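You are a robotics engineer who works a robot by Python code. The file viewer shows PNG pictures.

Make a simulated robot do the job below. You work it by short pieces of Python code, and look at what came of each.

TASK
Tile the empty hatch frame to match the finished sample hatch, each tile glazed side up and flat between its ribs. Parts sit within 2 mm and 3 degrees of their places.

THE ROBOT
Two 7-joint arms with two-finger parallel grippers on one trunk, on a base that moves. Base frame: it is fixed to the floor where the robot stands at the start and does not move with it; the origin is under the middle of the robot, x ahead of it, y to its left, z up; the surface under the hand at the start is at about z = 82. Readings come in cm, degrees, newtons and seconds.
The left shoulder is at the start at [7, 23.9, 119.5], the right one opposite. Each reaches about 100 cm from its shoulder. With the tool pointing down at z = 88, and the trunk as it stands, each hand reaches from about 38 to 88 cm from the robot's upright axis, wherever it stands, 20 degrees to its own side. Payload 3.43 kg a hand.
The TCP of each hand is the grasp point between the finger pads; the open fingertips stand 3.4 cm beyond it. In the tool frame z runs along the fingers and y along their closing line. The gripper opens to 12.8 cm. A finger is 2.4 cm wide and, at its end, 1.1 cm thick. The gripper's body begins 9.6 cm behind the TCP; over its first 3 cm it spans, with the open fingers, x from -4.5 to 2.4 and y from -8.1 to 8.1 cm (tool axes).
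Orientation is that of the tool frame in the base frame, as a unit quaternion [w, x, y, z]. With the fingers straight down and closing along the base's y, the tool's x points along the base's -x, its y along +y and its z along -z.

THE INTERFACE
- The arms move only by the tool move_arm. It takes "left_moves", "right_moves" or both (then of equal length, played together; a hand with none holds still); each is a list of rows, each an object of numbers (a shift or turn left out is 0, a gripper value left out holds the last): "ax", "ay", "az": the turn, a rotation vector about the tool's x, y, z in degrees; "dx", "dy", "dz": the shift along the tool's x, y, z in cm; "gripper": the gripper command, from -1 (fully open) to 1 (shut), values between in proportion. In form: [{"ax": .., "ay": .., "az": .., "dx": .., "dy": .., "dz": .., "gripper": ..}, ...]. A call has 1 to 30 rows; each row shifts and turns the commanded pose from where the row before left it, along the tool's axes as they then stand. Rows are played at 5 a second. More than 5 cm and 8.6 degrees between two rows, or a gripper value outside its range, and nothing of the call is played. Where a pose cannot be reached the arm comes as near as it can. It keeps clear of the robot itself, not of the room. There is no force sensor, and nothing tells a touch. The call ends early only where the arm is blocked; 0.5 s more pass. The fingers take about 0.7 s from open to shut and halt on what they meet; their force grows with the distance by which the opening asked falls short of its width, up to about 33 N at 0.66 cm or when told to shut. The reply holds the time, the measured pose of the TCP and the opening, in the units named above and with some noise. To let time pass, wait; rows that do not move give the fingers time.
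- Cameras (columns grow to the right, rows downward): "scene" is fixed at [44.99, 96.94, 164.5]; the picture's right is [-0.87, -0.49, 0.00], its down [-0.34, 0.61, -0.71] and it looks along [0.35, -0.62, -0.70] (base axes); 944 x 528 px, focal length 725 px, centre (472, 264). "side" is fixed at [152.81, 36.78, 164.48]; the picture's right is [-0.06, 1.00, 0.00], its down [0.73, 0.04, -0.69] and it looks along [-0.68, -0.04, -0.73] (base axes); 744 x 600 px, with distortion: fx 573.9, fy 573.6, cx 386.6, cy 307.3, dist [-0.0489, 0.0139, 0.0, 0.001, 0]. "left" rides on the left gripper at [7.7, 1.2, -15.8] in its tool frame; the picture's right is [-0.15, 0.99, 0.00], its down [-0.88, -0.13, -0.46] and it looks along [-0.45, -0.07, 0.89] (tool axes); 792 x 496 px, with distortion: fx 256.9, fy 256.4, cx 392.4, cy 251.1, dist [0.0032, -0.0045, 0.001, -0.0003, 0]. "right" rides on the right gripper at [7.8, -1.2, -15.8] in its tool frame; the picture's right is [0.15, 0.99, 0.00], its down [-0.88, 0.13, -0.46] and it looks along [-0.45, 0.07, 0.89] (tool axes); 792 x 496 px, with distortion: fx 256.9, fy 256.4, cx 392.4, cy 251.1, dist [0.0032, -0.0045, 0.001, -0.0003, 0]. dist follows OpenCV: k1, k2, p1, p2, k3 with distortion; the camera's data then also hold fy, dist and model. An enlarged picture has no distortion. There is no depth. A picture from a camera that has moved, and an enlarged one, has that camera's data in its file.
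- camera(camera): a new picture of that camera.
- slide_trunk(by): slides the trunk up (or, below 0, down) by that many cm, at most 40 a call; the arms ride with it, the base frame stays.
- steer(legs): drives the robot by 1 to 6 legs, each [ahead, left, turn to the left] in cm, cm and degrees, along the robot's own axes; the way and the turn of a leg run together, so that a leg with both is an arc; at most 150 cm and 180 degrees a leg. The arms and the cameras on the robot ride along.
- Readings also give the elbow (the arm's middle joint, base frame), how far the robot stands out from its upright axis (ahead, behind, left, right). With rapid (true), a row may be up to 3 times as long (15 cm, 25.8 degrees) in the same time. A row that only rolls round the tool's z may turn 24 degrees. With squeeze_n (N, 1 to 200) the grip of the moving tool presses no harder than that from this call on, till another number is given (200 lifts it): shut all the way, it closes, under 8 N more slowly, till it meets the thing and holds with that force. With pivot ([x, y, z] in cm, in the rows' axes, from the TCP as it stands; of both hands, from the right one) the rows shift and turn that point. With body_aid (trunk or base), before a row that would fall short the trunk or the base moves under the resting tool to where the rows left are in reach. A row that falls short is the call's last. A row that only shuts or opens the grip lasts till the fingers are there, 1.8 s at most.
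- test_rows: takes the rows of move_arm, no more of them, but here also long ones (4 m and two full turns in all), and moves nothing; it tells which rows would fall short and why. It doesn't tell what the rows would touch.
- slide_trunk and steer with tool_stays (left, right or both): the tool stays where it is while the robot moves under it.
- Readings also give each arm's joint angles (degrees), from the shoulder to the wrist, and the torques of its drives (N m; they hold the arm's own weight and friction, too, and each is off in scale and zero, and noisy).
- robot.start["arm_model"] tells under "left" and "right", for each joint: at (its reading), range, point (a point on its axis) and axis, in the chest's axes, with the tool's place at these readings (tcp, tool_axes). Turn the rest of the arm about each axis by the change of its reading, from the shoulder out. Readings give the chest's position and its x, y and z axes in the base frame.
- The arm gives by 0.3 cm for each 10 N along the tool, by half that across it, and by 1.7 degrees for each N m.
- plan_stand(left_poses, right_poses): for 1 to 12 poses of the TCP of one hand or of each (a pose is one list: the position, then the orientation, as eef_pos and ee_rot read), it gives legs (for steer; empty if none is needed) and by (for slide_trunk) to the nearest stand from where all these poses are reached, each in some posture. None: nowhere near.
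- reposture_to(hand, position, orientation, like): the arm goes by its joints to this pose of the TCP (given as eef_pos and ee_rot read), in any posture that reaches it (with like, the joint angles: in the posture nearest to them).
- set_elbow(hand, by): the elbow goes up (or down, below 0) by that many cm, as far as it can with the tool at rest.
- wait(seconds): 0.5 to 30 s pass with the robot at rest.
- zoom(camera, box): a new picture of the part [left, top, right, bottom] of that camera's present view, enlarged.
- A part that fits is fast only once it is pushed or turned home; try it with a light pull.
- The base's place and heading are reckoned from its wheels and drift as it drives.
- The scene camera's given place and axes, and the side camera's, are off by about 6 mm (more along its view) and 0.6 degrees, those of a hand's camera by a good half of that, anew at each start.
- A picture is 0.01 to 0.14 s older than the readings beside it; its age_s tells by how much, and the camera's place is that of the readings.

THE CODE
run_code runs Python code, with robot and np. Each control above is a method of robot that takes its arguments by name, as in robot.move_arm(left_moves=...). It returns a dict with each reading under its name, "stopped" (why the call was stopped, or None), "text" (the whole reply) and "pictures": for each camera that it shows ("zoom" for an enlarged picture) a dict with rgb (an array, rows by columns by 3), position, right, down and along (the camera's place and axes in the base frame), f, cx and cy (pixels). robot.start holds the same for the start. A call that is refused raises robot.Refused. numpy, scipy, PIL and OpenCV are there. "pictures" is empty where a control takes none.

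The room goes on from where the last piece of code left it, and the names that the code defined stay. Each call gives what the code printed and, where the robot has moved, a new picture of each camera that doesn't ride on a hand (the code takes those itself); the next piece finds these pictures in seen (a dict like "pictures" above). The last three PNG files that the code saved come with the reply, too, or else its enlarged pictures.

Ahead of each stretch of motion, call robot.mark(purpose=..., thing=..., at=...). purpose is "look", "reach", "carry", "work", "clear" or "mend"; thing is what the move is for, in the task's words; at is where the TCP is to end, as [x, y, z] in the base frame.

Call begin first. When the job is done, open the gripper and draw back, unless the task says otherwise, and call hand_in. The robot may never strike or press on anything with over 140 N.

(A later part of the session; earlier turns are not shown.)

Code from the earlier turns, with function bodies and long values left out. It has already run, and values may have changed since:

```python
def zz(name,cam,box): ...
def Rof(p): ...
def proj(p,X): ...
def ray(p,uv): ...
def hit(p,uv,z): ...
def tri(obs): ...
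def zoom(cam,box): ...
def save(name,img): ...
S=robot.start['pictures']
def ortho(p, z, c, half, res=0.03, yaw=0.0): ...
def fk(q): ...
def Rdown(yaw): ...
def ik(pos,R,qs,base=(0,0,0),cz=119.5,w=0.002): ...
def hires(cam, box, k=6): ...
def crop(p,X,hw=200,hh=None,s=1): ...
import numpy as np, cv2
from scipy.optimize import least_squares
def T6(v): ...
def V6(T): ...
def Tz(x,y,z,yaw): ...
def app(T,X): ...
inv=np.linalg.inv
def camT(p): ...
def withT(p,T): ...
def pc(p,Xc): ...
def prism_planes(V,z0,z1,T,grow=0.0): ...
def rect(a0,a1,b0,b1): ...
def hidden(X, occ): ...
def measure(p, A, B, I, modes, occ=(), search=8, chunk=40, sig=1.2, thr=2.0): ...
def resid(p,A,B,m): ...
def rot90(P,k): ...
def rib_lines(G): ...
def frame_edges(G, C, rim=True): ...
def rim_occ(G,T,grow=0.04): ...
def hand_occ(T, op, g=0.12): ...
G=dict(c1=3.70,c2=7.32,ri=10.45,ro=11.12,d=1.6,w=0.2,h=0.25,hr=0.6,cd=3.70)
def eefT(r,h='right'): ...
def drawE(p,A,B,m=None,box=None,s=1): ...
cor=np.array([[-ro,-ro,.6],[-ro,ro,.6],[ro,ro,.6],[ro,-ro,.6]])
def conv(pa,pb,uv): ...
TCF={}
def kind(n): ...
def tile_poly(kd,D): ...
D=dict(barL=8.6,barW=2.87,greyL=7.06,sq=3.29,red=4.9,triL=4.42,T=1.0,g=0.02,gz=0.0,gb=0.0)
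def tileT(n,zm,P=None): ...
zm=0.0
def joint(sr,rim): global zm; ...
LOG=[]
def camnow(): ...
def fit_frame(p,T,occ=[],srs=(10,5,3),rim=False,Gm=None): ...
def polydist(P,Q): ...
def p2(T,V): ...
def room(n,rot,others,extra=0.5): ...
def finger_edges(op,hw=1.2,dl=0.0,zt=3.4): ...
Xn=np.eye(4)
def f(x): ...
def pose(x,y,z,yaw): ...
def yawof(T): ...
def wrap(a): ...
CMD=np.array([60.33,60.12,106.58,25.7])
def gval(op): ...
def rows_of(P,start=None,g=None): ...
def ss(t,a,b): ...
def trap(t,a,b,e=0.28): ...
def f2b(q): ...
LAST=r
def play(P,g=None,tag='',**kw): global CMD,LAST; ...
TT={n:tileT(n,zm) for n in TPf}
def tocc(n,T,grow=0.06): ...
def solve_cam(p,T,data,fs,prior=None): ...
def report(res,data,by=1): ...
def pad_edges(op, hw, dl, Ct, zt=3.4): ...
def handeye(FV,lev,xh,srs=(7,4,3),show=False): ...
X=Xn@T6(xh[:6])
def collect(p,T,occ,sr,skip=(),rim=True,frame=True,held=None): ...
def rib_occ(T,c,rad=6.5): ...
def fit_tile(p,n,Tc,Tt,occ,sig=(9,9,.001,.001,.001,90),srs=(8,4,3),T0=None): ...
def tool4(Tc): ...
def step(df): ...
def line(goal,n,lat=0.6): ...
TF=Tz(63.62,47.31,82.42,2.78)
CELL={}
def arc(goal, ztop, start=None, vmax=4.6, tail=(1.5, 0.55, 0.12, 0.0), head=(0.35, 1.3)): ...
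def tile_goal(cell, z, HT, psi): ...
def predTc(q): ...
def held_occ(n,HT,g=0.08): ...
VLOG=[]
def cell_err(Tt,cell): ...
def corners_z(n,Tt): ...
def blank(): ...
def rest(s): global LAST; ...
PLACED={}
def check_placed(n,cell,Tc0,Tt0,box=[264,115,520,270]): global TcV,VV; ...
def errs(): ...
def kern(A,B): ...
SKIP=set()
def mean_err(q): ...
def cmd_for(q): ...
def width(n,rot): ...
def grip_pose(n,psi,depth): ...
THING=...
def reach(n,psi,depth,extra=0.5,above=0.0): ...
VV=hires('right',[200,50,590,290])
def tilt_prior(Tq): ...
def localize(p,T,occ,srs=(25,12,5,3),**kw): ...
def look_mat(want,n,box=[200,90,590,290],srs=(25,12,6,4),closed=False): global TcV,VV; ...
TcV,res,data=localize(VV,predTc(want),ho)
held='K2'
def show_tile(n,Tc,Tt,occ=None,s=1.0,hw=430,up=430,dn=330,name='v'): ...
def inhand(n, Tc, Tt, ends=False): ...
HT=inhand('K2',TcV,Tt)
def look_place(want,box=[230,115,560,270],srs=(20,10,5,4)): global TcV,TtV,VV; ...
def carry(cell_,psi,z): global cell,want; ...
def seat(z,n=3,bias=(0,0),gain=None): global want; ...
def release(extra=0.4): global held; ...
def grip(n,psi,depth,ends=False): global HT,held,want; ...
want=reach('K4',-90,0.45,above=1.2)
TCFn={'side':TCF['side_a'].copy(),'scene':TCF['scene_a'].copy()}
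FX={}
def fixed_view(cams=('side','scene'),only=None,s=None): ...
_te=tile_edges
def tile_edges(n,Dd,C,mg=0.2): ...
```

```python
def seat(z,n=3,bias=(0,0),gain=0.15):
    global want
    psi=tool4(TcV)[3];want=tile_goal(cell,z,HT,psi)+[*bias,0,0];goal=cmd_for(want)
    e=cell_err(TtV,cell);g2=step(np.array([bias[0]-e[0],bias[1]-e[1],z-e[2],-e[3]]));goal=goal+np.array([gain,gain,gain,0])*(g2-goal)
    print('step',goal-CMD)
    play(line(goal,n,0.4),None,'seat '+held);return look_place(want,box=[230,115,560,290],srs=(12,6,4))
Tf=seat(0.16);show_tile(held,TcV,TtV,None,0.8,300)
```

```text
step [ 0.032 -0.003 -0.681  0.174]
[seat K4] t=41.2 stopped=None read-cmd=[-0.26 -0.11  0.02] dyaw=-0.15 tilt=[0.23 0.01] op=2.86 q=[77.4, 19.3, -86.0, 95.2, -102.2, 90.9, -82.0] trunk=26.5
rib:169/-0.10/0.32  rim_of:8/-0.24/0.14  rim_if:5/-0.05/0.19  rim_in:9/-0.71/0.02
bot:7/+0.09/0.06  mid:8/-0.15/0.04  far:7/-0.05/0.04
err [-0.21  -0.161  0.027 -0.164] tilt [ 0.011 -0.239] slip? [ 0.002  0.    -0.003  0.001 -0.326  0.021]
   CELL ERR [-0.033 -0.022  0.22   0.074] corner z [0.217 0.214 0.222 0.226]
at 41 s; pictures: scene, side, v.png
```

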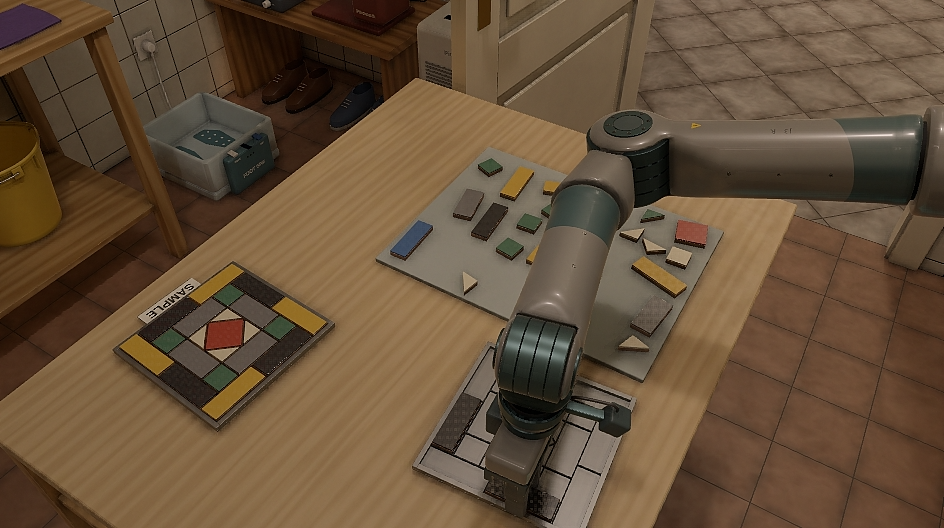

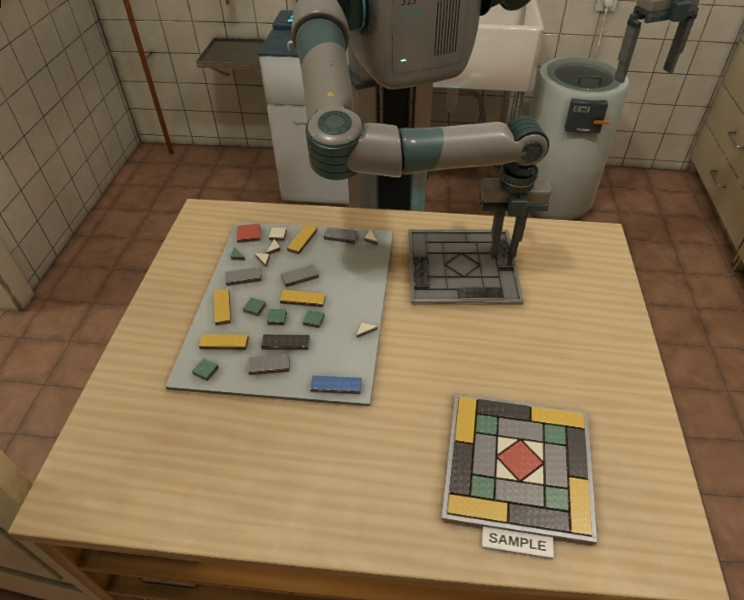

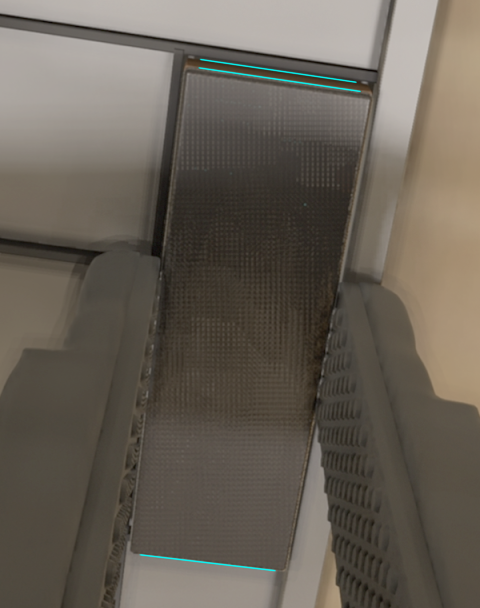

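```python
def release(extra=0.4,dz=0.0):
    global held
    robot.mark(purpose="clear",thing=THING[held[0]],at=CMD[:3].round(1).tolist())
    play([CMD+[0,0,dz,0]],[gval(LAST['right_opening']+2*extra)],'release '+held,squeeze_n=200)
    check_placed(held,cell,TcV,TtV,box=[230,115,560,290]);print('err',errs()[1][-1]);held=None
def check_placed(n,cell,Tc0,Tt0,box):
    global VV,TcV
    op=LAST['right_opening'];VV=hires('right',box);ho=hand_occ(inv(X),op,0.08)
    yw=np.degrees(np.arctan2(Tt0[1,0],Tt0[0,0]));Tq=Tz(Tt0[0,3],Tt0[1,3],0,yw);TT[n]=Tq
    TcV,res,data=localize(VV,Tc0,ho,(14,7,4),skip=(n,));report(res,data,0)
    t4=tool4(TcV);tilt=np.degrees((inv(TcV)@inv(X))[:2,2]);VLOG.append((LOG[-1][0],CMD.copy(),t4,tilt,LAST['right_joint angles'],TcV.copy(),eefT(LAST)))
    oo=ho+rim_occ(G,TcV,0.02)+rib_occ(TcV,Tq[:2,3])+[tocc(o,TcV@TT[o],0.03) for o in PLACED if o!=n]
    Tq,res,dd,sd=fit_tile(VV,n,TcV,Tq,oo,sig=(.05,.05,.001,.001,.001,.7),srs=(8,4,3));report(res,dd,0)
    print('tool moved',t4-tool4(Tc0),'| FLAT FIT',cell_err(Tq,cell),sd[[0,1,5]])
    TT[n]=Tq;PLACED[n]=cell
def pick(n,psi,depth,ends=False,extra=0.5):
    global want,HT,held
    want=reach(n,psi,depth,extra)
    play([CMD.copy()],[1.0],'grip '+n,squeeze_n=8);Tt=look_mat(want,n,closed=True,srs=(22,12,6,4));HT=inhand(n,TcV,Tt,ends);held=n
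    rot=round((want[3]-V6(TT[n])[5])/90)*90;assert abs(LAST['right_opening']-width(n,rot))<0.2 and 0.15<3.4+D['T']-HT[2,3]<0.7
release(dz=-0.04)
pick('K3',0,0.48,ends=True,extra=0.45)
Tf=carry('K3',0,0.85);blank()
```

```text
[release K4] t=41.8 stopped=None read-cmd=[-0.25 -0.08  0.06] dyaw=-0.15 tilt=[0.11 0.  ] op=3.62 q=[77.4, 19.3, -86.0, 95.0, -102.1, 90.8, -82.2] trunk=26.5
rib:173/-0.07/0.33  rim_of:10/-0.33/0.23  rim_if:15/-0.32/0.48  rim_in:9/-0.65/0.02
mid:8/-0.17/0.05  far:7/-1.89/0.07
tool moved [-0.002  0.027 -0.006  0.037] | FLAT FIT [-0.036 -0.022 -0.     0.117] [0.006 0.05  0.419]
err [-0.217 -0.136  0.061 -0.127]
room [('G3', 2.56), ('Y4', 1.22)]
[reach K3] t=46.6 stopped=None read-cmd=[-0.21 -0.36  0.05] dyaw=-0.01 tilt=[-0.11 -0.23] op=9.36 q=[75.9, 57.5, -81.0, 72.7, -96.5, 85.0, -141.9] trunk=26.5
[grip K3] t=47.6 stopped=None read-cmd=[-0.24 -0.3   0.05] dyaw=-0.01 tilt=[-0.11 -0.23] op=8.53 q=[75.9, 57.4, -81.0, 72.7, -96.4, 85.1, -141.8] trunk=26.5
mid:60/-0.28/0.50  far:57/-0.12/0.61  bot:41/+0.11/0.16
far:19/-1.27/0.45  bot:24/+0.16/0.27  mid:25/-0.23/0.11
tool-want [ 0.067 -0.084  0.023  0.069] tilt [-0.172 -0.302] tile moved [-0.102 -0.013 -0.08 ] sd [0.1   0.003 0.071] err [-0.121 -0.373  0.004 -0.033]
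far:19/-1.27/0.45  bot:24/+0.16/0.27  mid:25/-0.23/0.11
in hand [0.043 0.004 3.908] [ 0.105 -0.371 89.851] depth 0.457
[carry K3] t=51.9 stopped=None read-cmd=[-0.14 -0.08  0.03] dyaw=-0.35 tilt=[-0.11 -0.12] op=8.51 q=[75.1, 33.8, -85.6, 119.8, -102.8, 92.7, -72.0] trunk=26.5
rib:23/+0.16/0.31  rim_of:7/+0.43/0.54  rim_if:4/+0.49/0.53  rim_on:37/-0.23/0.15  rim_in:36/-2.10/0.74  mid:3/+0.97/0.22
far:24/-0.10/0.09  bot:24/-0.05/0.12  mid:25/-0.02/0.07
err [-0.227 -0.099  0.045 -0.326] tilt [ 0.286 -0.224] slip? [-0.     0.005 -0.003  0.054  0.041  0.015]
   CELL ERR [-0.036  0.037  0.892 -0.151] corner z [0.898 0.91  0.887 0.875]
at 52 s; pictures: scene, side, zz_none.png
```

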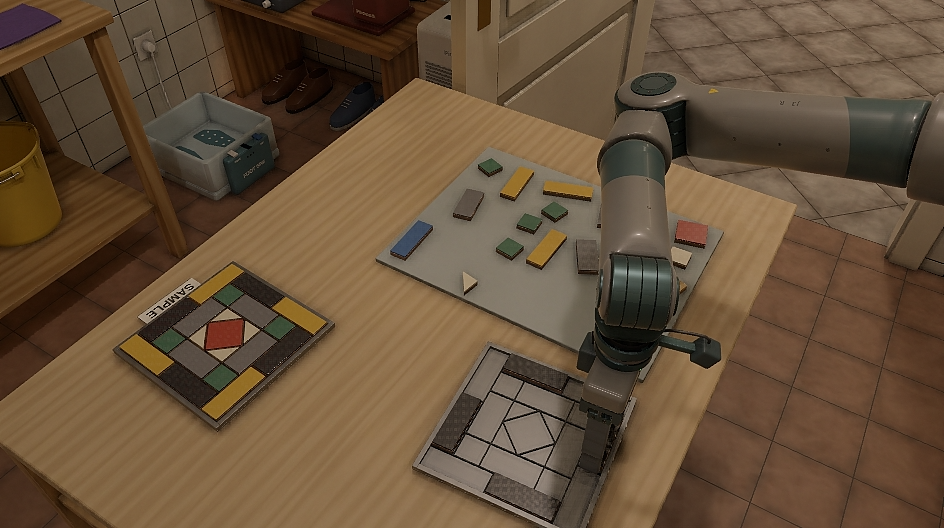

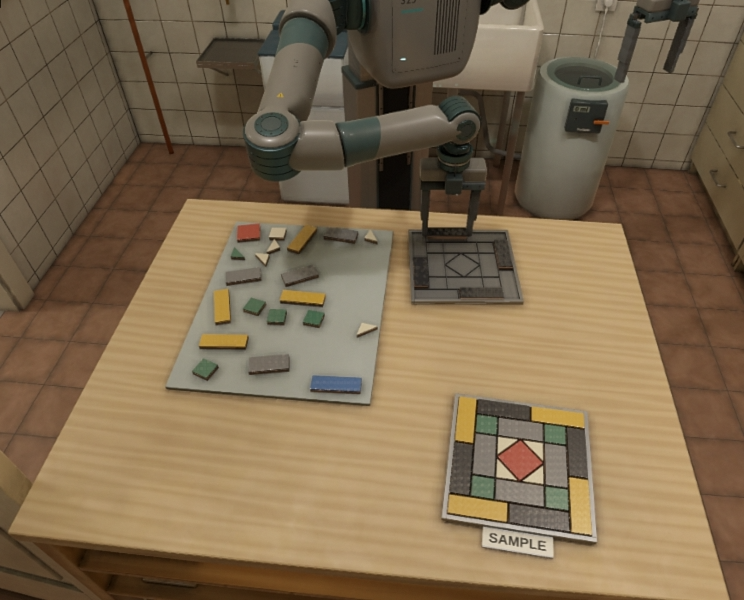

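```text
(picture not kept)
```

```python
VLOG.pop();Tf=look_place(want,box=[200,165,590,335])
A,B,I,M,K=frame_edges(G,inv(TcV)[:3,3]);k=(app(TcV,A)[:,2]>3)&(app(TcV,B)[:,2]>3)
save('v',drawE(VV,app(TcV,A[k]),app(TcV,B[k]),None,None,0.6))
c=pc(VV,app(TcV,[-10.8,5.5,.6])).astype(int);save('v2',cv2.resize(255*(VV['rgb'][max(c[1]-80,0):c[1]+80,c[0]-100:c[0]+100]/255.)**0.7,None,fx=3,fy=3,interpolation=cv2.INTER_CUBIC))
```

```text
rib:46/-0.11/0.28  rim_of:10/+0.37/0.56  rim_if:4/+0.87/0.54  rim_on:37/-0.26/0.27  rim_in:36/-1.90/0.74  bot:2/+0.00/0.62  mid:5/+0.92/0.05  far:2/+0.05/0.09
far:23/-0.02/0.08  bot:24/-0.02/0.08  mid:25/-0.01/0.06
err [-0.225 -0.103  0.033 -0.353] tilt [ 0.294 -0.223] slip? [-0.     0.004 -0.001  0.021  0.032  0.014]
   CELL ERR [-0.034  0.033  0.88  -0.177] corner z [0.885 0.897 0.874 0.862]
at 52 s; pictures: v.png, v2.png
```

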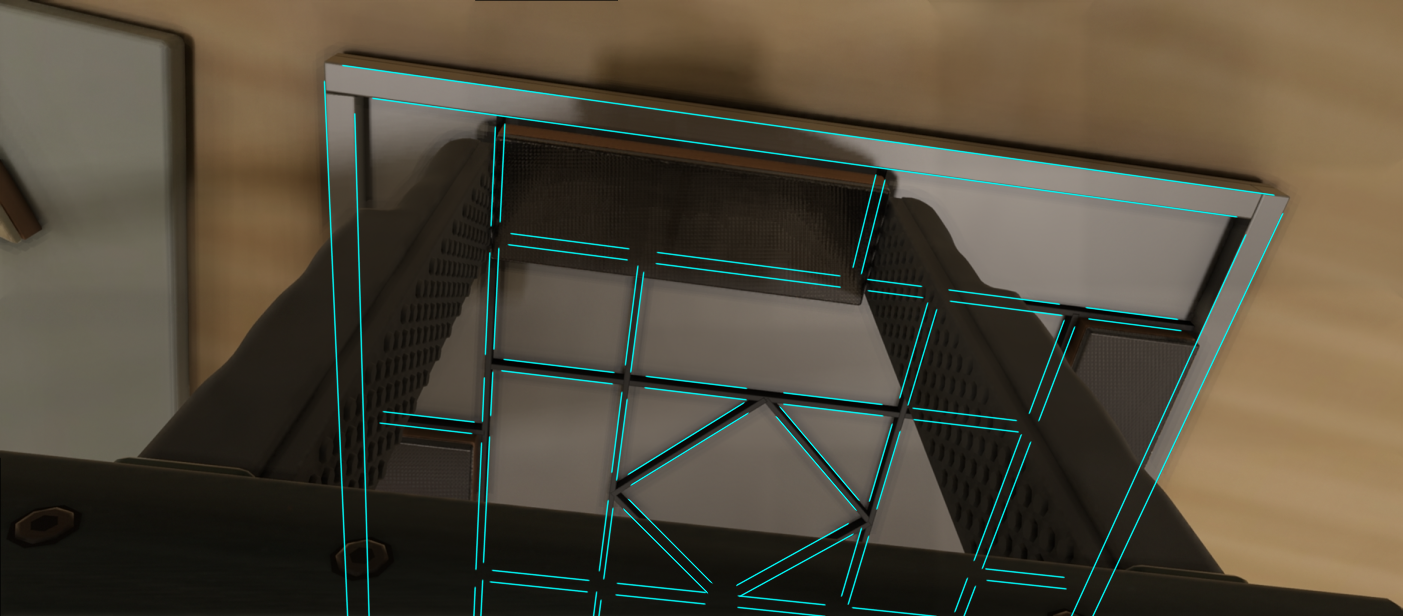

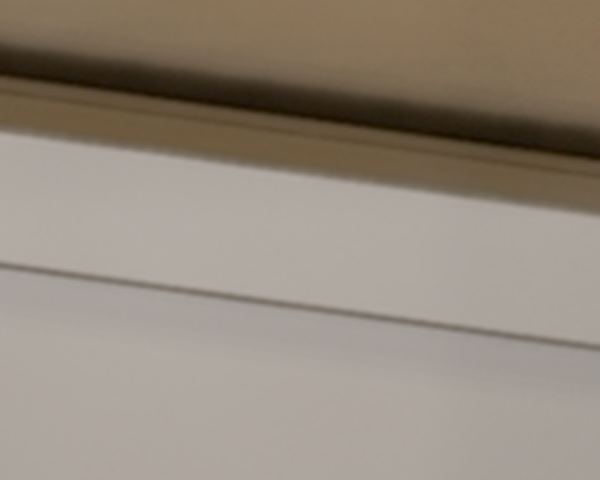

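```python
_fe=frame_edges
def frame_edges(Gm,C,rim=True):
    A,B,I,M,K=_fe(Gm,C,rim);k=[j for j in range(len(K)) if K[j]!='rim_in'];return A[k],B[k],I[k],[M[j] for j in k],[K[j] for j in k]
def auto_box(q):
    # the part of the hand picture that shows the frame and the held tile
    Tc=predTc(q);g=np.array([[a,b,.3] for a in np.linspace(-11.3,11.3,24) for b in np.linspace(-11.3,11.3,24)]);Xc=app(Tc,g);Xc=Xc[(Xc[:,2]>5)&~hidden(Xc,hand_occ(inv(X),4,0)[-1:])]
    u=Xc[:,:2]/Xc[:,2:]*256.6+[392.4,251.1];u=np.r_[u,[[330,150],[460,290]]];u=np.clip(u,[200,85],[590,325]);return np.r_[u.min(0)-3,u.max(0)+3]
_lp=look_place
def look_place(want,box=None,srs=(20,10,5,4)): return _lp(want,auto_box(want),srs)
Tf=seat(0.05);show_tile(held,TcV,TtV,None,0.8,400,250,250)
```

```text
step [ 0.016 -0.014 -0.813  0.063]
[seat K3] t=52.9 stopped=None read-cmd=[-0.09 -0.11  0.17] dyaw=-0.42 tilt=[-0.11 -0.12] op=8.51 q=[74.4, 33.9, -86.0, 119.5, -103.7, 92.2, -72.3] trunk=26.5
rib:43/-0.09/0.25  rim_of:10/+0.22/0.60  rim_if:4/+1.20/0.48  rim_on:34/-0.07/0.12  far:3/+0.18/0.17  mid:4/+1.53/0.06
far:24/-0.09/0.10  mid:11/-0.21/0.13
err [-0.204 -0.186  0.06  -0.392] tilt [ 0.307 -0.225] slip? [-0.     0.001 -0.004  0.222  0.064 -0.014]
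   CELL ERR [ 0.002 -0.065  0.093 -0.153] corner z [0.099 0.111 0.087 0.075]
at 53 s; pictures: scene, side, v.png
```

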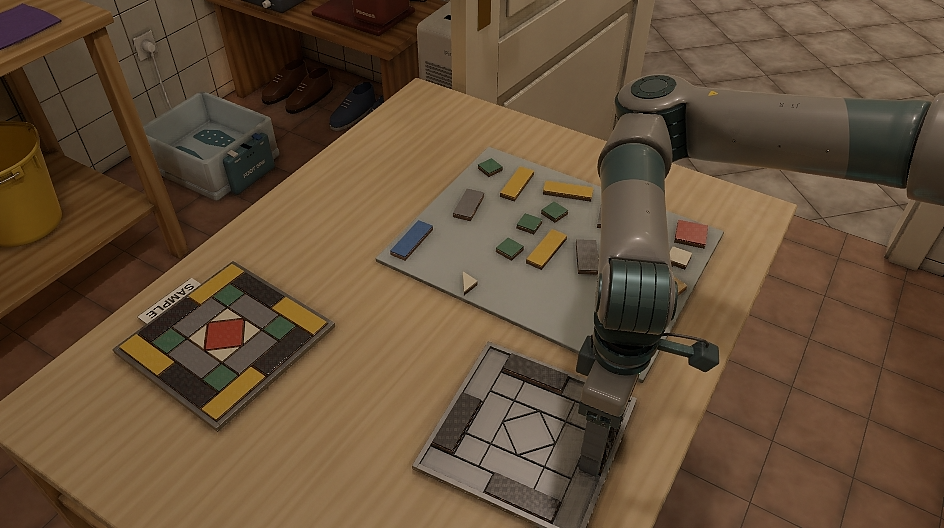

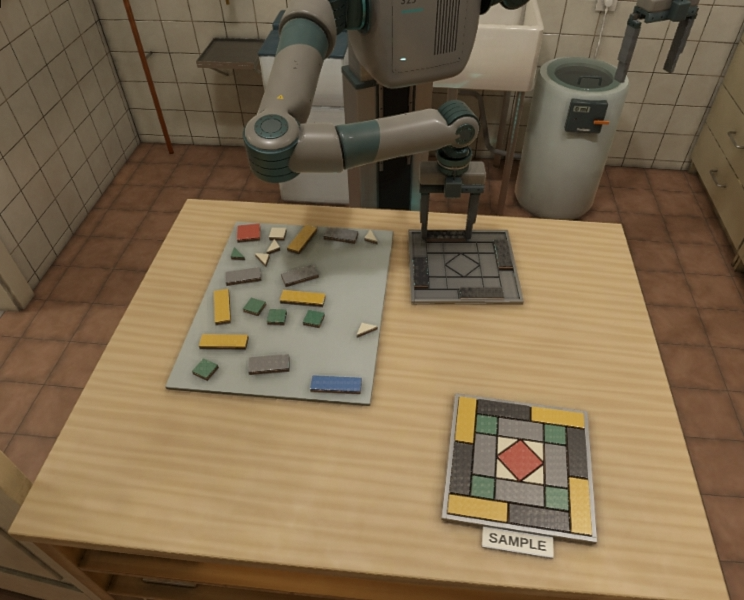

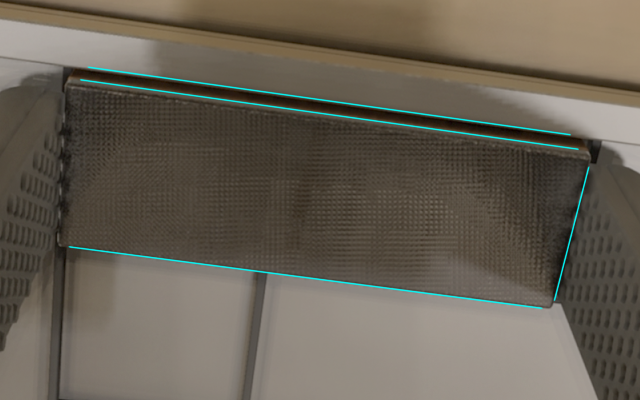

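```python
GOFF=0.0
def grip_pose(n,psi,depth):
    yw=V6(TT[n])[5];psi=psi+((yw-psi+45)%90-45);return np.r_[TT[n][:2,3]+GOFF*Rdown(psi)[:2,0],zm+D['T']-depth+3.4,psi]
def finger_room(q,op):
    out=[]
    for F in(rect(-1.2,1.2,op/2,op/2+1.15),rect(-1.2,1.2,-op/2-1.15,-op/2)):
        d={o:polydist(p2(Tz(q[0],q[1],0,q[3]),F),p2(TT[o],tile_poly(kind(o),D))) for o in PLACED};o=min(d,key=d.get);out.append((o,round(float(d[o]),2)))
    return out
def inside(lim=0.075):
    # largest step of the held tile's outline past its nominal outline
    a,b,y=CELL[cell];V=tile_poly(kind(held),D);e=cell_err(TtV,cell);P=p2(Tz(a+e[0],b+e[1],0,y+e[3]),V);Q=p2(Tz(a,b,0,y),V)
    d=np.roll(Q,-1,0)-Q;n=np.c_[d[:,1],-d[:,0]];n/=np.linalg.norm(n,axis=1,keepdims=True);return ((P[:,None]-Q[None])*n[None]).sum(-1).max()
def seated_ok(Tf):
    V=tile_poly(kind(held),D);sl=np.abs(corners_z(held,Tf)-corners_z(held,TtV)).max();z=corners_z(held,TtV).max()
    print('   over outline %.3f, top corner %.3f, slip %.3f'%(inside(),z,sl));return inside()<0.1 and z<0.26 and sl<0.06
release(dz=-0.03)
GOFF=-0.35;pick('Y1',-20,0.42,extra=0.45)
Tf=carry('Y0',0,0.85);print(finger_room(want,3.7));blank()
```

```text
[release K3] t=53.4 stopped=None read-cmd=[-0.15 -0.16  0.1 ] dyaw=-0.30 tilt=[-0.11 -0.  ] op=9.31 q=[74.3, 33.9, -86.0, 119.4, -103.7, 92.2, -72.4] trunk=26.5
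rib:49/-0.10/0.37  rim_of:7/+0.44/0.40  rim_if:3/+1.29/0.44  rim_on:33/-0.08/0.09  far:2/+0.21/0.02  mid:1/+1.40/0.00
far:29/+0.01/0.06
tool moved [ 0.021 -0.027 -0.078 -0.013] | FLAT FIT [ 0.012 -0.048  0.    -0.098] [0.008 0.005 0.126]
err [-0.186 -0.22   0.012 -0.405]
room [('R1', 1.11), ('C', 0.73)]
[reach Y1] t=56.8 stopped=None read-cmd=[-0.2  -0.08  0.15] dyaw=-0.24 tilt=[-0.11  0.02] op=3.73 q=[68.2, 81.8, -83.6, 133.4, -102.8, 81.1, -82.3] trunk=26.5
[grip Y1] t=58.6 stopped=None read-cmd=[-0.38 -0.04  0.17] dyaw=-0.24 tilt=[-0.21  0.15] op=2.81 q=[68.2, 81.7, -83.5, 133.3, -102.6, 81.2, -82.2] trunk=26.5
bot:35/+0.11/0.31  far:39/-0.02/0.81  mid:35/-0.03/0.26
far:14/-0.00/0.11  bot:8/-0.03/0.08
tool-want [-0.098  0.03   0.012 -0.004] tilt [-0.024 -0.045] tile moved [ 0.062 -0.009  0.054] sd [0.006 0.006 0.106] err [-0.282 -0.174  0.019 -0.21 ]
far:14/+0.10/0.17  bot:8/-0.01/0.04
in hand [0.186 0.001 3.957] [ 0.051 -0.004  0.001] depth 0.408
[carry Y1] t=62.0 stopped=None read-cmd=[-0.09 -0.05 -0.  ] dyaw=-0.16 tilt=[ 0.01 -0.23] op=2.81 q=[75.1, 43.0, -85.2, 121.5, -102.2, 91.2, -79.3] trunk=26.5
rib:88/+0.23/0.62  rim_of:2/+0.52/0.02  rim_on:31/-0.06/0.45  far:23/+2.05/0.32  mid:15/-1.57/0.27
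far:14/+0.01/0.03  bot:8/-0.02/0.09
err [-0.203 -0.201 -0.006 -0.299] tilt [ 0.051 -0.406] slip? [ 0.003  0.009  0.    -0.006 -0.007  0.039]
   CELL ERR [-0.    -0.042  0.827 -0.054] corner z [0.832 0.84  0.823 0.814]
[('K3', 0.4), ('K2', 3.18)]
at 62 s; pictures: scene, side, zz_none.png
```

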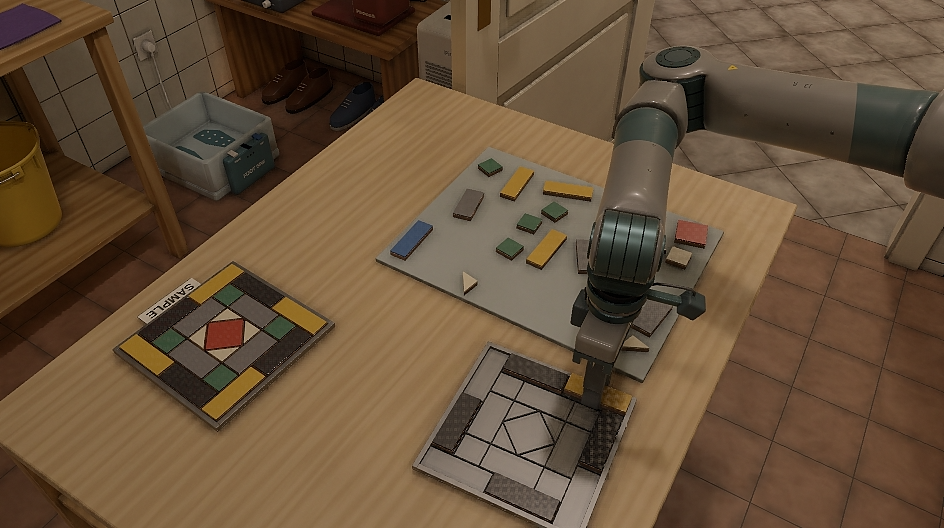

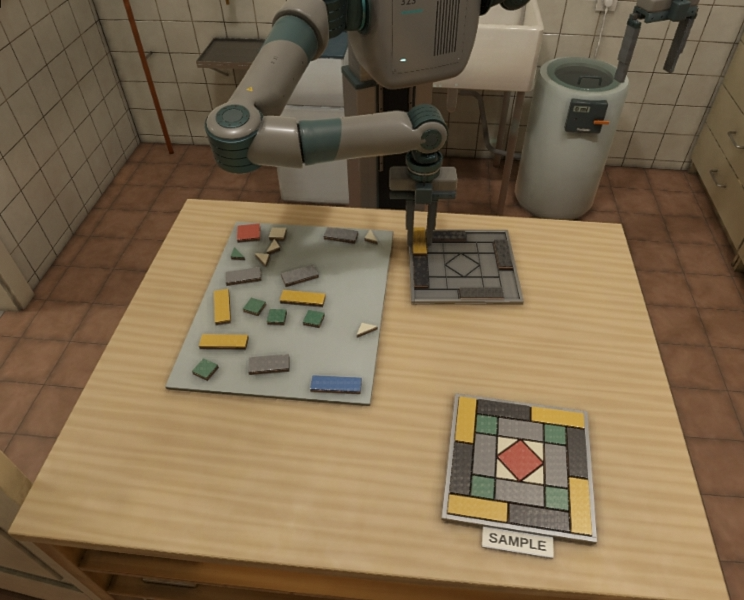

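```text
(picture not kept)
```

```python
def localize(p,T,occ,srs=(25,12,5,3),**kw):
    for sr in srs:
        data=collect(p,T,occ,sr,**kw);fs=max(.7,sr/5)
        AA=np.concatenate([A[m[:,0].astype(int)]+m[:,1:2]*(B-A)[m[:,0].astype(int)] for n,A,B,m,K in data]);mm=np.concatenate([d[3] for d in data])
        w0=np.concatenate([np.full(len(d[3]),0.35 if d[0] in PLACED else 1.0) for d in data])
        wp=1.0 if sr<7 else 15.0
        def rr_(Tq): return ((pc(p,app(Tq,AA))-mm[:,2:4])*mm[:,4:6]).sum(1)
        w=w0.copy()
        for it in range(6):
            s=least_squares(lambda v:np.r_[rr_(T@T6(v))*w,wp*tilt_prior(T@T6(v))],np.zeros(6),method='lm',max_nfev=40);T=T@T6(s.x)
            res=rr_(T);w=w0/np.sqrt(1+(res/(fs*(2.5 if it<2 else 1)))**2)
    return T,res,data
Tf=seat(0.08)
if seated_ok(Tf):
    release(dz=-0.02)
    GOFF=0.35;pick('Y3',13,0.42)
    Tf=carry('Y2',0,0.85);print(finger_room(want,3.7));blank()
else: show_tile(held,TcV,TtV,None,0.8,400)
```

```text
step [-0.     0.014 -0.763  0.012]
[seat Y1] t=63.5 stopped=None read-cmd=[-0.11 -0.07  0.07] dyaw=-0.17 tilt=[ 0.12 -0.23] op=2.81 q=[74.5, 42.8, -85.5, 121.2, -103.0, 90.8, -79.3] trunk=26.5
rib:87/+0.09/0.58  rim_on:31/-0.03/0.07  rim_of:1/+3.85/0.00  rim_if:4/+0.31/0.01  far:21/+2.87/0.39  mid:10/-2.15/1.74
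far:14/+0.02/0.06  bot:8/-0.01/0.06
err [-0.18  -0.192  0.136 -0.272] tilt [-0.525 -0.354] slip? [ 0.004  0.008  0.    -0.007 -0.002  0.024]
   CELL ERR [ 0.022 -0.019  0.209 -0.019] corner z [0.256 0.178 0.163 0.241]
   over outline 0.022, top corner 0.256, slip 0.000
[release Y1] t=64.0 stopped=None read-cmd=[-0.09 -0.01  0.12] dyaw=-0.17 tilt=[ 0.12 -0.23] op=3.63 q=[74.5, 42.7, -85.6, 121.3, -103.1, 90.9, -79.2] trunk=26.5
rib:65/-0.03/0.65  rim_on:26/-0.36/0.16  rim_of:1/-0.58/0.00  mid:13/-0.28/0.44  far:31/+0.81/1.03  bot:9/+3.90/0.12
far:46/+1.36/1.63  mid:8/+0.04/0.03
tool moved [-0.16   0.081 -0.138  0.034] | FLAT FIT [-0.008  0.008  0.    -0.015] [0.006 0.004 0.106]
err [-0.275 -0.115  0.018 -0.238]
room [('G1', 1.03), ('R2', 4.9)]
[reach Y3] t=68.3 stopped=None read-cmd=[-0.26 -0.28  0.03] dyaw=0.00 tilt=[0.11 0.02] op=3.76 q=[70.6, 78.6, -80.4, 90.4, -94.1, 80.4, -158.5] trunk=26.5
[grip Y3] t=69.3 stopped=None read-cmd=[-0.26 -0.26  0.05] dyaw=0.00 tilt=[0. 0.] op=2.84 q=[70.6, 78.5, -80.4, 90.3, -94.0, 80.6, -158.5] trunk=26.5
bot:34/+0.15/0.29  mid:35/-0.26/0.68  far:25/-1.12/1.69
far:21/-0.01/0.07  bot:8/+0.14/0.18  mid:8/-0.67/0.04
tool-want [-0.057 -0.079  0.005  0.125] tilt [-0.121 -0.172] tile moved [-0.041  0.066  0.068] sd [0.005 0.005 0.103] err [-0.247 -0.356  0.001 -0.003]
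far:21/+0.13/0.62  bot:8/+0.19/0.16  mid:8/-0.61/0.05
in hand [-0.476  0.002  3.949] [ -0.247  -0.22  179.999] depth 0.416
[carry Y3] t=74.7 stopped=None read-cmd=[-0.26  0.06 -0.01] dyaw=0.07 tilt=[ 0.12 -0.23] op=2.83 q=[79.3, 18.3, -85.0, 80.0, -100.5, 89.9, -96.1] trunk=26.5
rib:219/+0.04/0.19  rim_of:34/+0.30/0.20  rim_if:22/-0.48/0.37  far:11/-0.78/0.08  mid:10/-0.02/0.17
far:21/-0.09/0.11  bot:8/-0.30/0.14  mid:8/+0.06/0.16
err [-0.27   0.068 -0.044  0.062] tilt [-0.077 -0.305] slip? [ 0.003 -0.008 -0.005  0.042 -0.214 -0.086]
   CELL ERR [-0.105  0.232  0.821  0.194] corner z [0.823 0.811 0.819 0.831]
[('K4', 2.99), ('K1', 0.71)]
at 75 s; pictures: scene, side, zz_none.png
```

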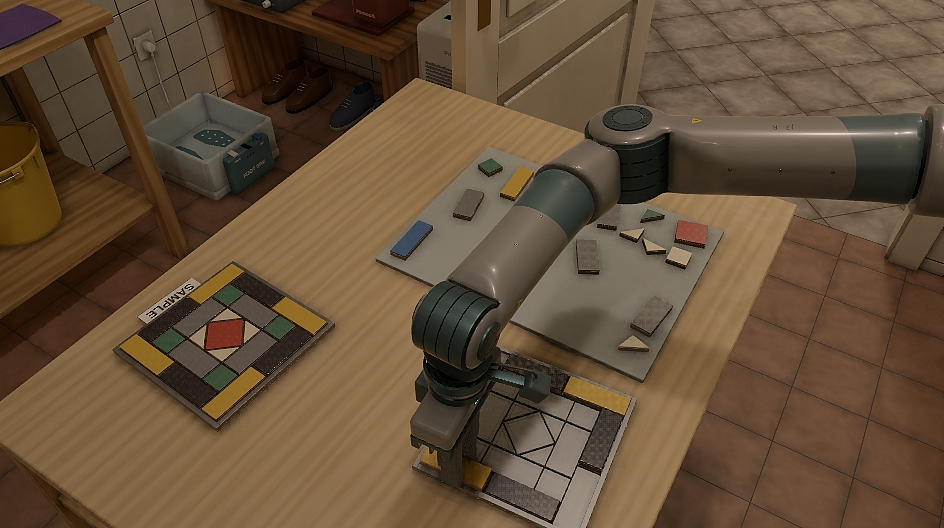

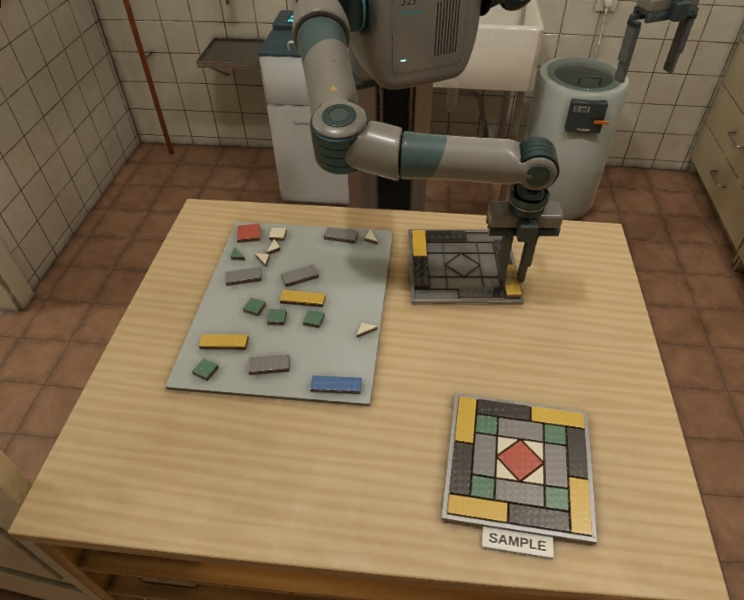

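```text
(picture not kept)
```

```python
fixed_view(('side',))
Q,E=errs()
for v,q,e in zip(VLOG,Q,E):
    rd=np.r_[app(inv(TF),v[6][:3,3]),0]-q
    print('%-11s'%v[0],q[[0,1,3]].round(0),e.round(2),v[3].round(2),'read',rd[:3].round(2))
```

```text
side frame moved [ 0.008 -0.009 -0.017] 147 0.31
hover K1    [  1. -23.  39.] [-0.16 -0.06 -0.01 -0.2 ] [-0.12  0.14] read [-0.21 -0.07  0.  ]
grip K1     [  1. -23.  39.] [-0.21 -0.12 -0.04 -0.29] [-0.2  0.1] read [-0.27 -0.02  0.19]
carry K1    [9. 3. 0.] [-0.13 -0.12 -0.09 -0.06] [ 0.09 -0.3 ] read [-0.28 -0.07  0.06]
lower K1    [ 9.  3. -0.] [-0.1  -0.2  -0.07  0.09] [ 0.1  -0.33] read [-0.1  -0.09  0.06]
trim K1     [ 9.  3. -0.] [-0.18 -0.2  -0.13 -0.27] [ 0.05 -0.43] read [-0.14 -0.17  0.  ]
wait        [ 9.  3. -0.] [-0.16 -0.21 -0.12 -0.25] [ 0.05 -0.42] read [-0.12 -0.18 -0.01]
trim K1     [9. 3. 0.] [-0.1  -0.19 -0.03  0.03] [-0.18 -0.04] read [-0.16 -0.28 -0.09]
seat K1     [9. 3. 0.] [-0.11 -0.13  0.05 -0.05] [-0.21 -0.23] read [-0.06 -0.09  0.  ]
release K1  [9. 3. 0.] [-0.2  -0.18  0.04 -0.04] [-0.19 -0.3 ] read [-0.23 -0.16  0.14]
reach K2    [ 12. -21.  32.] [-0.11 -0.39 -0.04 -0.1 ] [-0.16 -0.09] read [-0.11 -0.26 -0.03]
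down K2     [ 12. -21.  32.] [-0.2  -0.28 -0.02 -0.07] [-0.26 -0.2 ] read [-0.2  -0.21  0.07]
grip K2     [ 12. -21.  32.] [-0.22 -0.28 -0.   -0.04] [-0.09 -0.18] read [-0.23 -0.21  0.09]
carry K2    [ 3. -9.  0.] [-0.16 -0.17  0.05  0.07] [-0.19  0.03] read [-0.13 -0.05  0.07]
seat K2     [ 3. -9.  0.] [-0.23 -0.18 -0.02  0.15] [-0.17  0.02] read [-0.27 -0.15  0.09]
release K2  [ 3. -9.  0.] [-0.16 -0.15  0.01 -0.4 ] [-0.21 -0.1 ] read [-0.08 -0.04  0.05]
reach K4    [ 24. -24. -93.] [-0.2  -0.3   0.03  0.09] [-0.03  0.15] read [-0.34 -0.17  0.03]
grip K4     [ 24. -24. -94.] [-0.15 -0.32 -0.07 -0.24] [-0.06  0.02] read [-0.31 -0.18  0.02]
carry K4    [-3.  9.  0.] [-0.21 -0.13 -0.04 -0.48] [-0.38 -0.35] read [-0.21 -0.11 -0.06]
seat K4     [-3.  9.  0.] [-0.21 -0.16  0.03 -0.16] [ 0.01 -0.24] read [-0.27 -0.1   0.02]
release K4  [-3.  9.  0.] [-0.22 -0.14  0.06 -0.13] [-0.06 -0.27] read [-0.26 -0.07  0.06]
grip K3     [ 22. -34.  -0.] [-0.12 -0.37  0.   -0.03] [-0.17 -0.3 ] read [-0.26 -0.29  0.05]
carry K3    [-9. -3.  0.] [-0.23 -0.1   0.03 -0.35] [ 0.29 -0.22] read [-0.14 -0.07  0.03]
seat K3     [-9. -3.  0.] [-0.2  -0.19  0.06 -0.39] [ 0.31 -0.22] read [-0.1  -0.11  0.17]
release K3  [-9. -3.  0.] [-0.19 -0.22  0.01 -0.4 ] [ 0.27 -0.34] read [-0.16 -0.15  0.1 ]
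grip Y1     [ -7. -34. -22.] [-0.28 -0.17  0.02 -0.21] [-0.02 -0.05] read [-0.38 -0.02  0.17]
carry Y1    [-6. -9.  0.] [-0.2  -0.2  -0.01 -0.3 ] [ 0.05 -0.41] read [-0.09 -0.05 -0.  ]
seat Y1     [-6. -9.  0.] [-0.18 -0.19  0.14 -0.27] [-0.53 -0.35] read [-0.11 -0.06  0.07]
release Y1  [-6. -9.  0.] [-0.27 -0.11  0.02 -0.24] [ 0.45 -0.41] read [-0.09 -0.    0.12]
grip Y3     [ 13. -48.  13.] [-0.25 -0.36  0.   -0.  ] [-0.12 -0.17] read [-0.27 -0.25  0.05]
carry Y3    [6. 9. 0.] [-0.27  0.07 -0.04  0.06] [-0.08 -0.31] read [-0.26  0.07 -0.01]
at 75 s; pictures: fx_side.png
```

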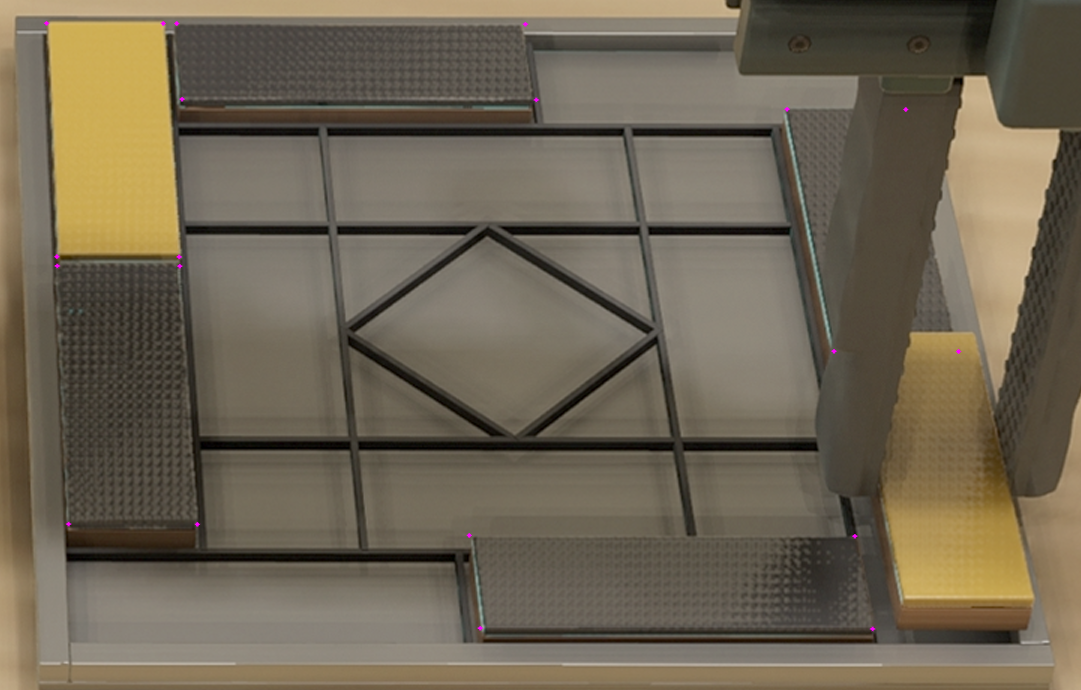

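```python
PTILT=np.array([-0.1,-0.1])
def set_tilt(p):
    global PTILT
    a=np.degrees(eefT(LAST)[:2,2]);b=np.degrees((camT(p)@inv(Xn))[:2,2]);PTILT=(TF[:2,:2].T@((a+b)/2))+TOFF
TOFF=np.array([-0.08,-0.1])
def tilt_prior(Tq): return (np.degrees((inv(Tq)@inv(X))[:2,2])-PTILT)/0.12*2.0
_loc=localize
def localize(p,T,occ,srs=(25,12,5,3),**kw):
    set_tilt(p);return _loc(p,T,occ,srs,**kw)
print(np.degrees(eefT(LAST)[:2,2]),np.degrees((camT(VV)@inv(Xn))[:2,2]),VLOG[-1][3])
SKIP|={i for i,v in enumerate(VLOG) if v[0] in('seat Y1','release Y1')}
Tf=seat(0.74,n=2,gain=0.1);blank()
```

```text
[ 0.12  -0.226] [-0.043 -0.363] [-0.077 -0.305]
step [ 0.034 -0.065 -0.102 -0.041]
[seat Y3] t=75.4 stopped=None read-cmd=[-0.22  0.01 -0.02] dyaw=0.11 tilt=[ 0.12 -0.23] op=2.83 q=[79.2, 18.5, -85.0, 80.0, -100.5, 89.8, -96.3] trunk=26.5
rib:219/+0.05/0.18  rim_of:32/-0.00/0.60  rim_if:22/-0.30/0.27  far:11/-0.72/0.17  mid:9/+0.07/0.09
far:21/-0.06/0.15  bot:8/-0.24/0.06  mid:8/+0.11/0.21
err [-0.183 -0.066 -0.069  0.12 ] tilt [-0.074 -0.353] slip? [ 0.001 -0.009 -0.005  0.035 -0.25  -0.034]
   CELL ERR [0.013 0.032 0.694 0.212] corner z [0.695 0.682 0.693 0.705]
at 75 s; pictures: scene, side, zz_none.png
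```

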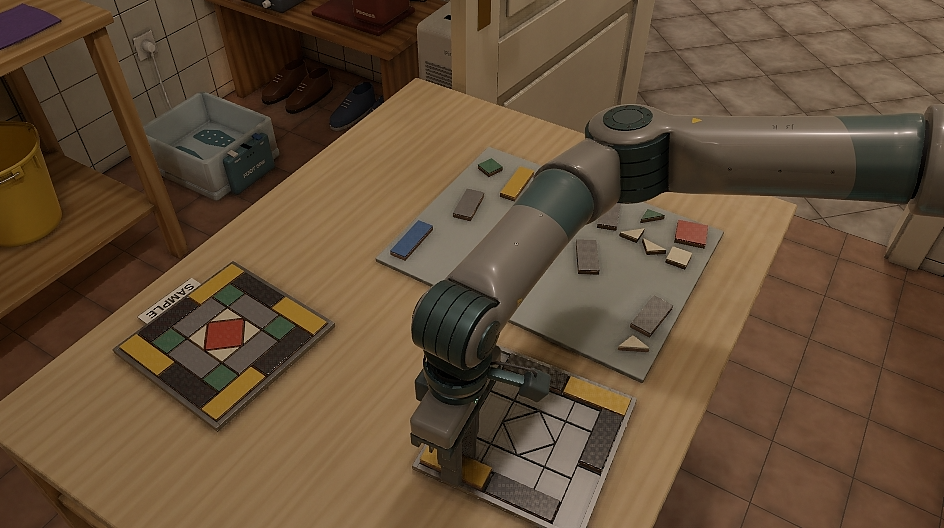

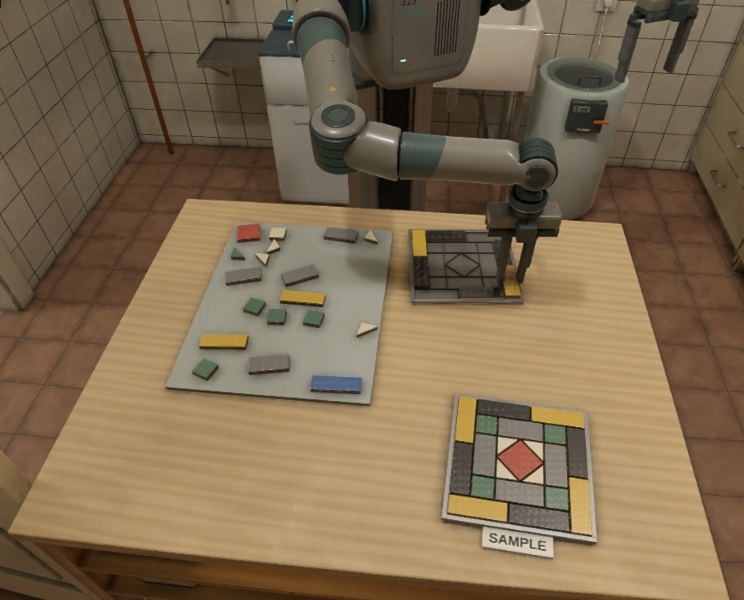

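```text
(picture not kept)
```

```python
SKIP|={i for i,v in enumerate(VLOG) if v[0] in('carry Y3',)}
Tf=seat(0.08,gain=0.3)
if seated_ok(Tf):
    release(dz=-0.02)
    GOFF=0.35;pick('Y2',-95,0.42,extra=0.45)
    Tf=carry('Y1',-90,0.85);print(finger_room(want,3.7));blank()
else: show_tile(held,TcV,TtV,None,0.8,400)
```

```text
step [-0.023  0.022 -0.644 -0.012]
[seat Y3] t=76.1 stopped=None read-cmd=[-0.22 -0.22  0.09] dyaw=0.12 tilt=[ 0.12 -0.34] op=2.83 q=[78.8, 18.5, -85.2, 80.0, -100.9, 89.4, -96.3] trunk=26.5
rib:223/+0.07/0.26  rim_of:39/-0.15/0.75  rim_if:32/-0.55/0.23  far:11/-0.78/0.13  mid:9/+0.09/0.15
far:21/-0.04/0.10  bot:5/-0.07/0.24  mid:8/-0.03/0.24
err [-0.213 -0.178  0.006  0.116] tilt [-0.077 -0.379] slip? [-0.002 -0.009 -0.004  0.022 -0.293  0.039]
   CELL ERR [-0.04  -0.058  0.124  0.196] corner z [0.124 0.113 0.125 0.136]
   over outline 0.072, top corner 0.136, slip 0.026
[release Y3] t=76.7 stopped=None read-cmd=[-0.23 -0.17  0.07] dyaw=-0.34 tilt=[ 0.01 -0.34] op=3.62 q=[78.7, 18.4, -85.2, 79.8, -100.9, 89.4, -95.9] trunk=26.5
rib:137/+0.04/0.13  rim_of:31/-0.33/0.27  rim_if:25/-0.57/0.44  far:9/-0.99/0.19  mid:8/-0.03/0.12
far:51/+1.01/1.15  mid:1/-0.50/0.00
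tool moved [ 0.01   0.046 -0.051 -0.533] | FLAT FIT [-0.028 -0.087  0.     0.231] [0.009 0.006 0.119]
err [-0.206 -0.137 -0.025 -0.417]
room [('G3', 0.61), ('R3', 1.52)]
[reach Y2] t=82.0 stopped=None read-cmd=[-0.27 -0.07  0.02] dyaw=-0.05 tilt=[ 0.15 -0.33] op=3.63 q=[71.1, 66.5, -78.2, 100.4, -98.6, 86.0, -27.1] trunk=26.5
[grip Y2] t=83.0 stopped=None read-cmd=[-0.29 -0.06  0.03] dyaw=0.03 tilt=[-0.09 -0.4 ] op=2.84 q=[71.1, 66.4, -78.2, 100.4, -98.5, 86.1, -27.1] trunk=26.5
bot:32/+0.10/0.38  mid:31/-0.26/0.50  far:20/-0.46/0.59
far:22/+0.07/0.18  bot:8/+0.02/0.04  mid:8/+0.14/0.16
tool-want [ 0.019  0.002 -0.014  0.08 ] tilt [-0.211 -0.385] tile moved [ 0.033 -0.015  0.125] sd [0.004 0.005 0.101] err [-0.201 -0.298 -0.019 -0.041]
far:22/+0.38/0.14  bot:8/+0.04/0.05  mid:8/+0.14/0.22
in hand [-0.293  0.003  3.933] [  -0.64     0.259 -179.998] depth 0.432
[carry Y2] t=86.4 stopped=None read-cmd=[-0.27 -0.09 -0.1 ] dyaw=0.03 tilt=[ 0.   -0.16] op=2.84 q=[74.8, 36.6, -79.5, 92.5, -102.3, 91.8, -12.7] trunk=26.5
rib:229/-0.02/0.32  rim_of:34/+0.40/0.92  far:20/+0.63/1.22  mid:19/-1.53/0.52
far:22/+0.02/0.07  bot:8/-1.04/0.04  mid:8/+0.51/0.14
err [-0.259 -0.158 -0.024 -0.022] tilt [-0.087 -0.085] slip? [ 0.004 -0.011 -0.001  0.028  0.29   0.036]
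   CELL ERR [-0.08   0.041  0.844  0.089] corner z [0.822 0.87  0.867 0.818]
[('K1', 3.19), ('K2', 0.51)]
at 86 s; pictures: scene, side, zz_none.png
```

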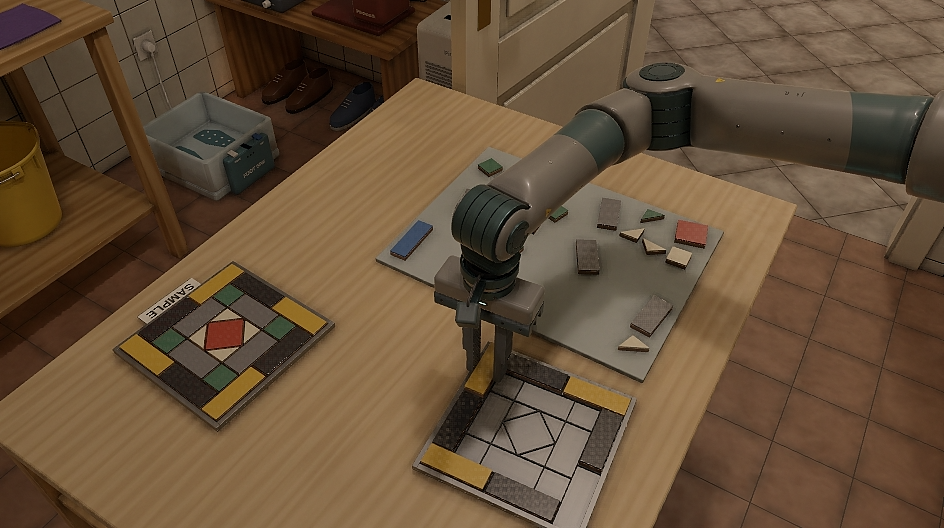

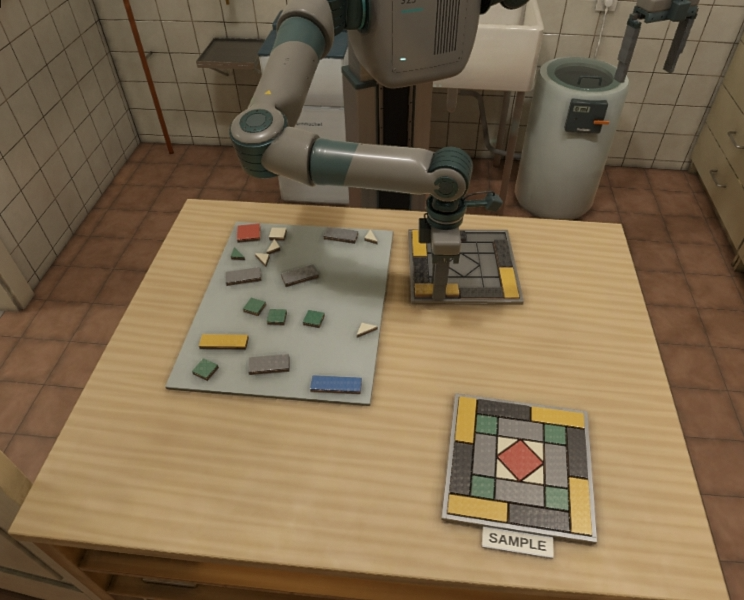

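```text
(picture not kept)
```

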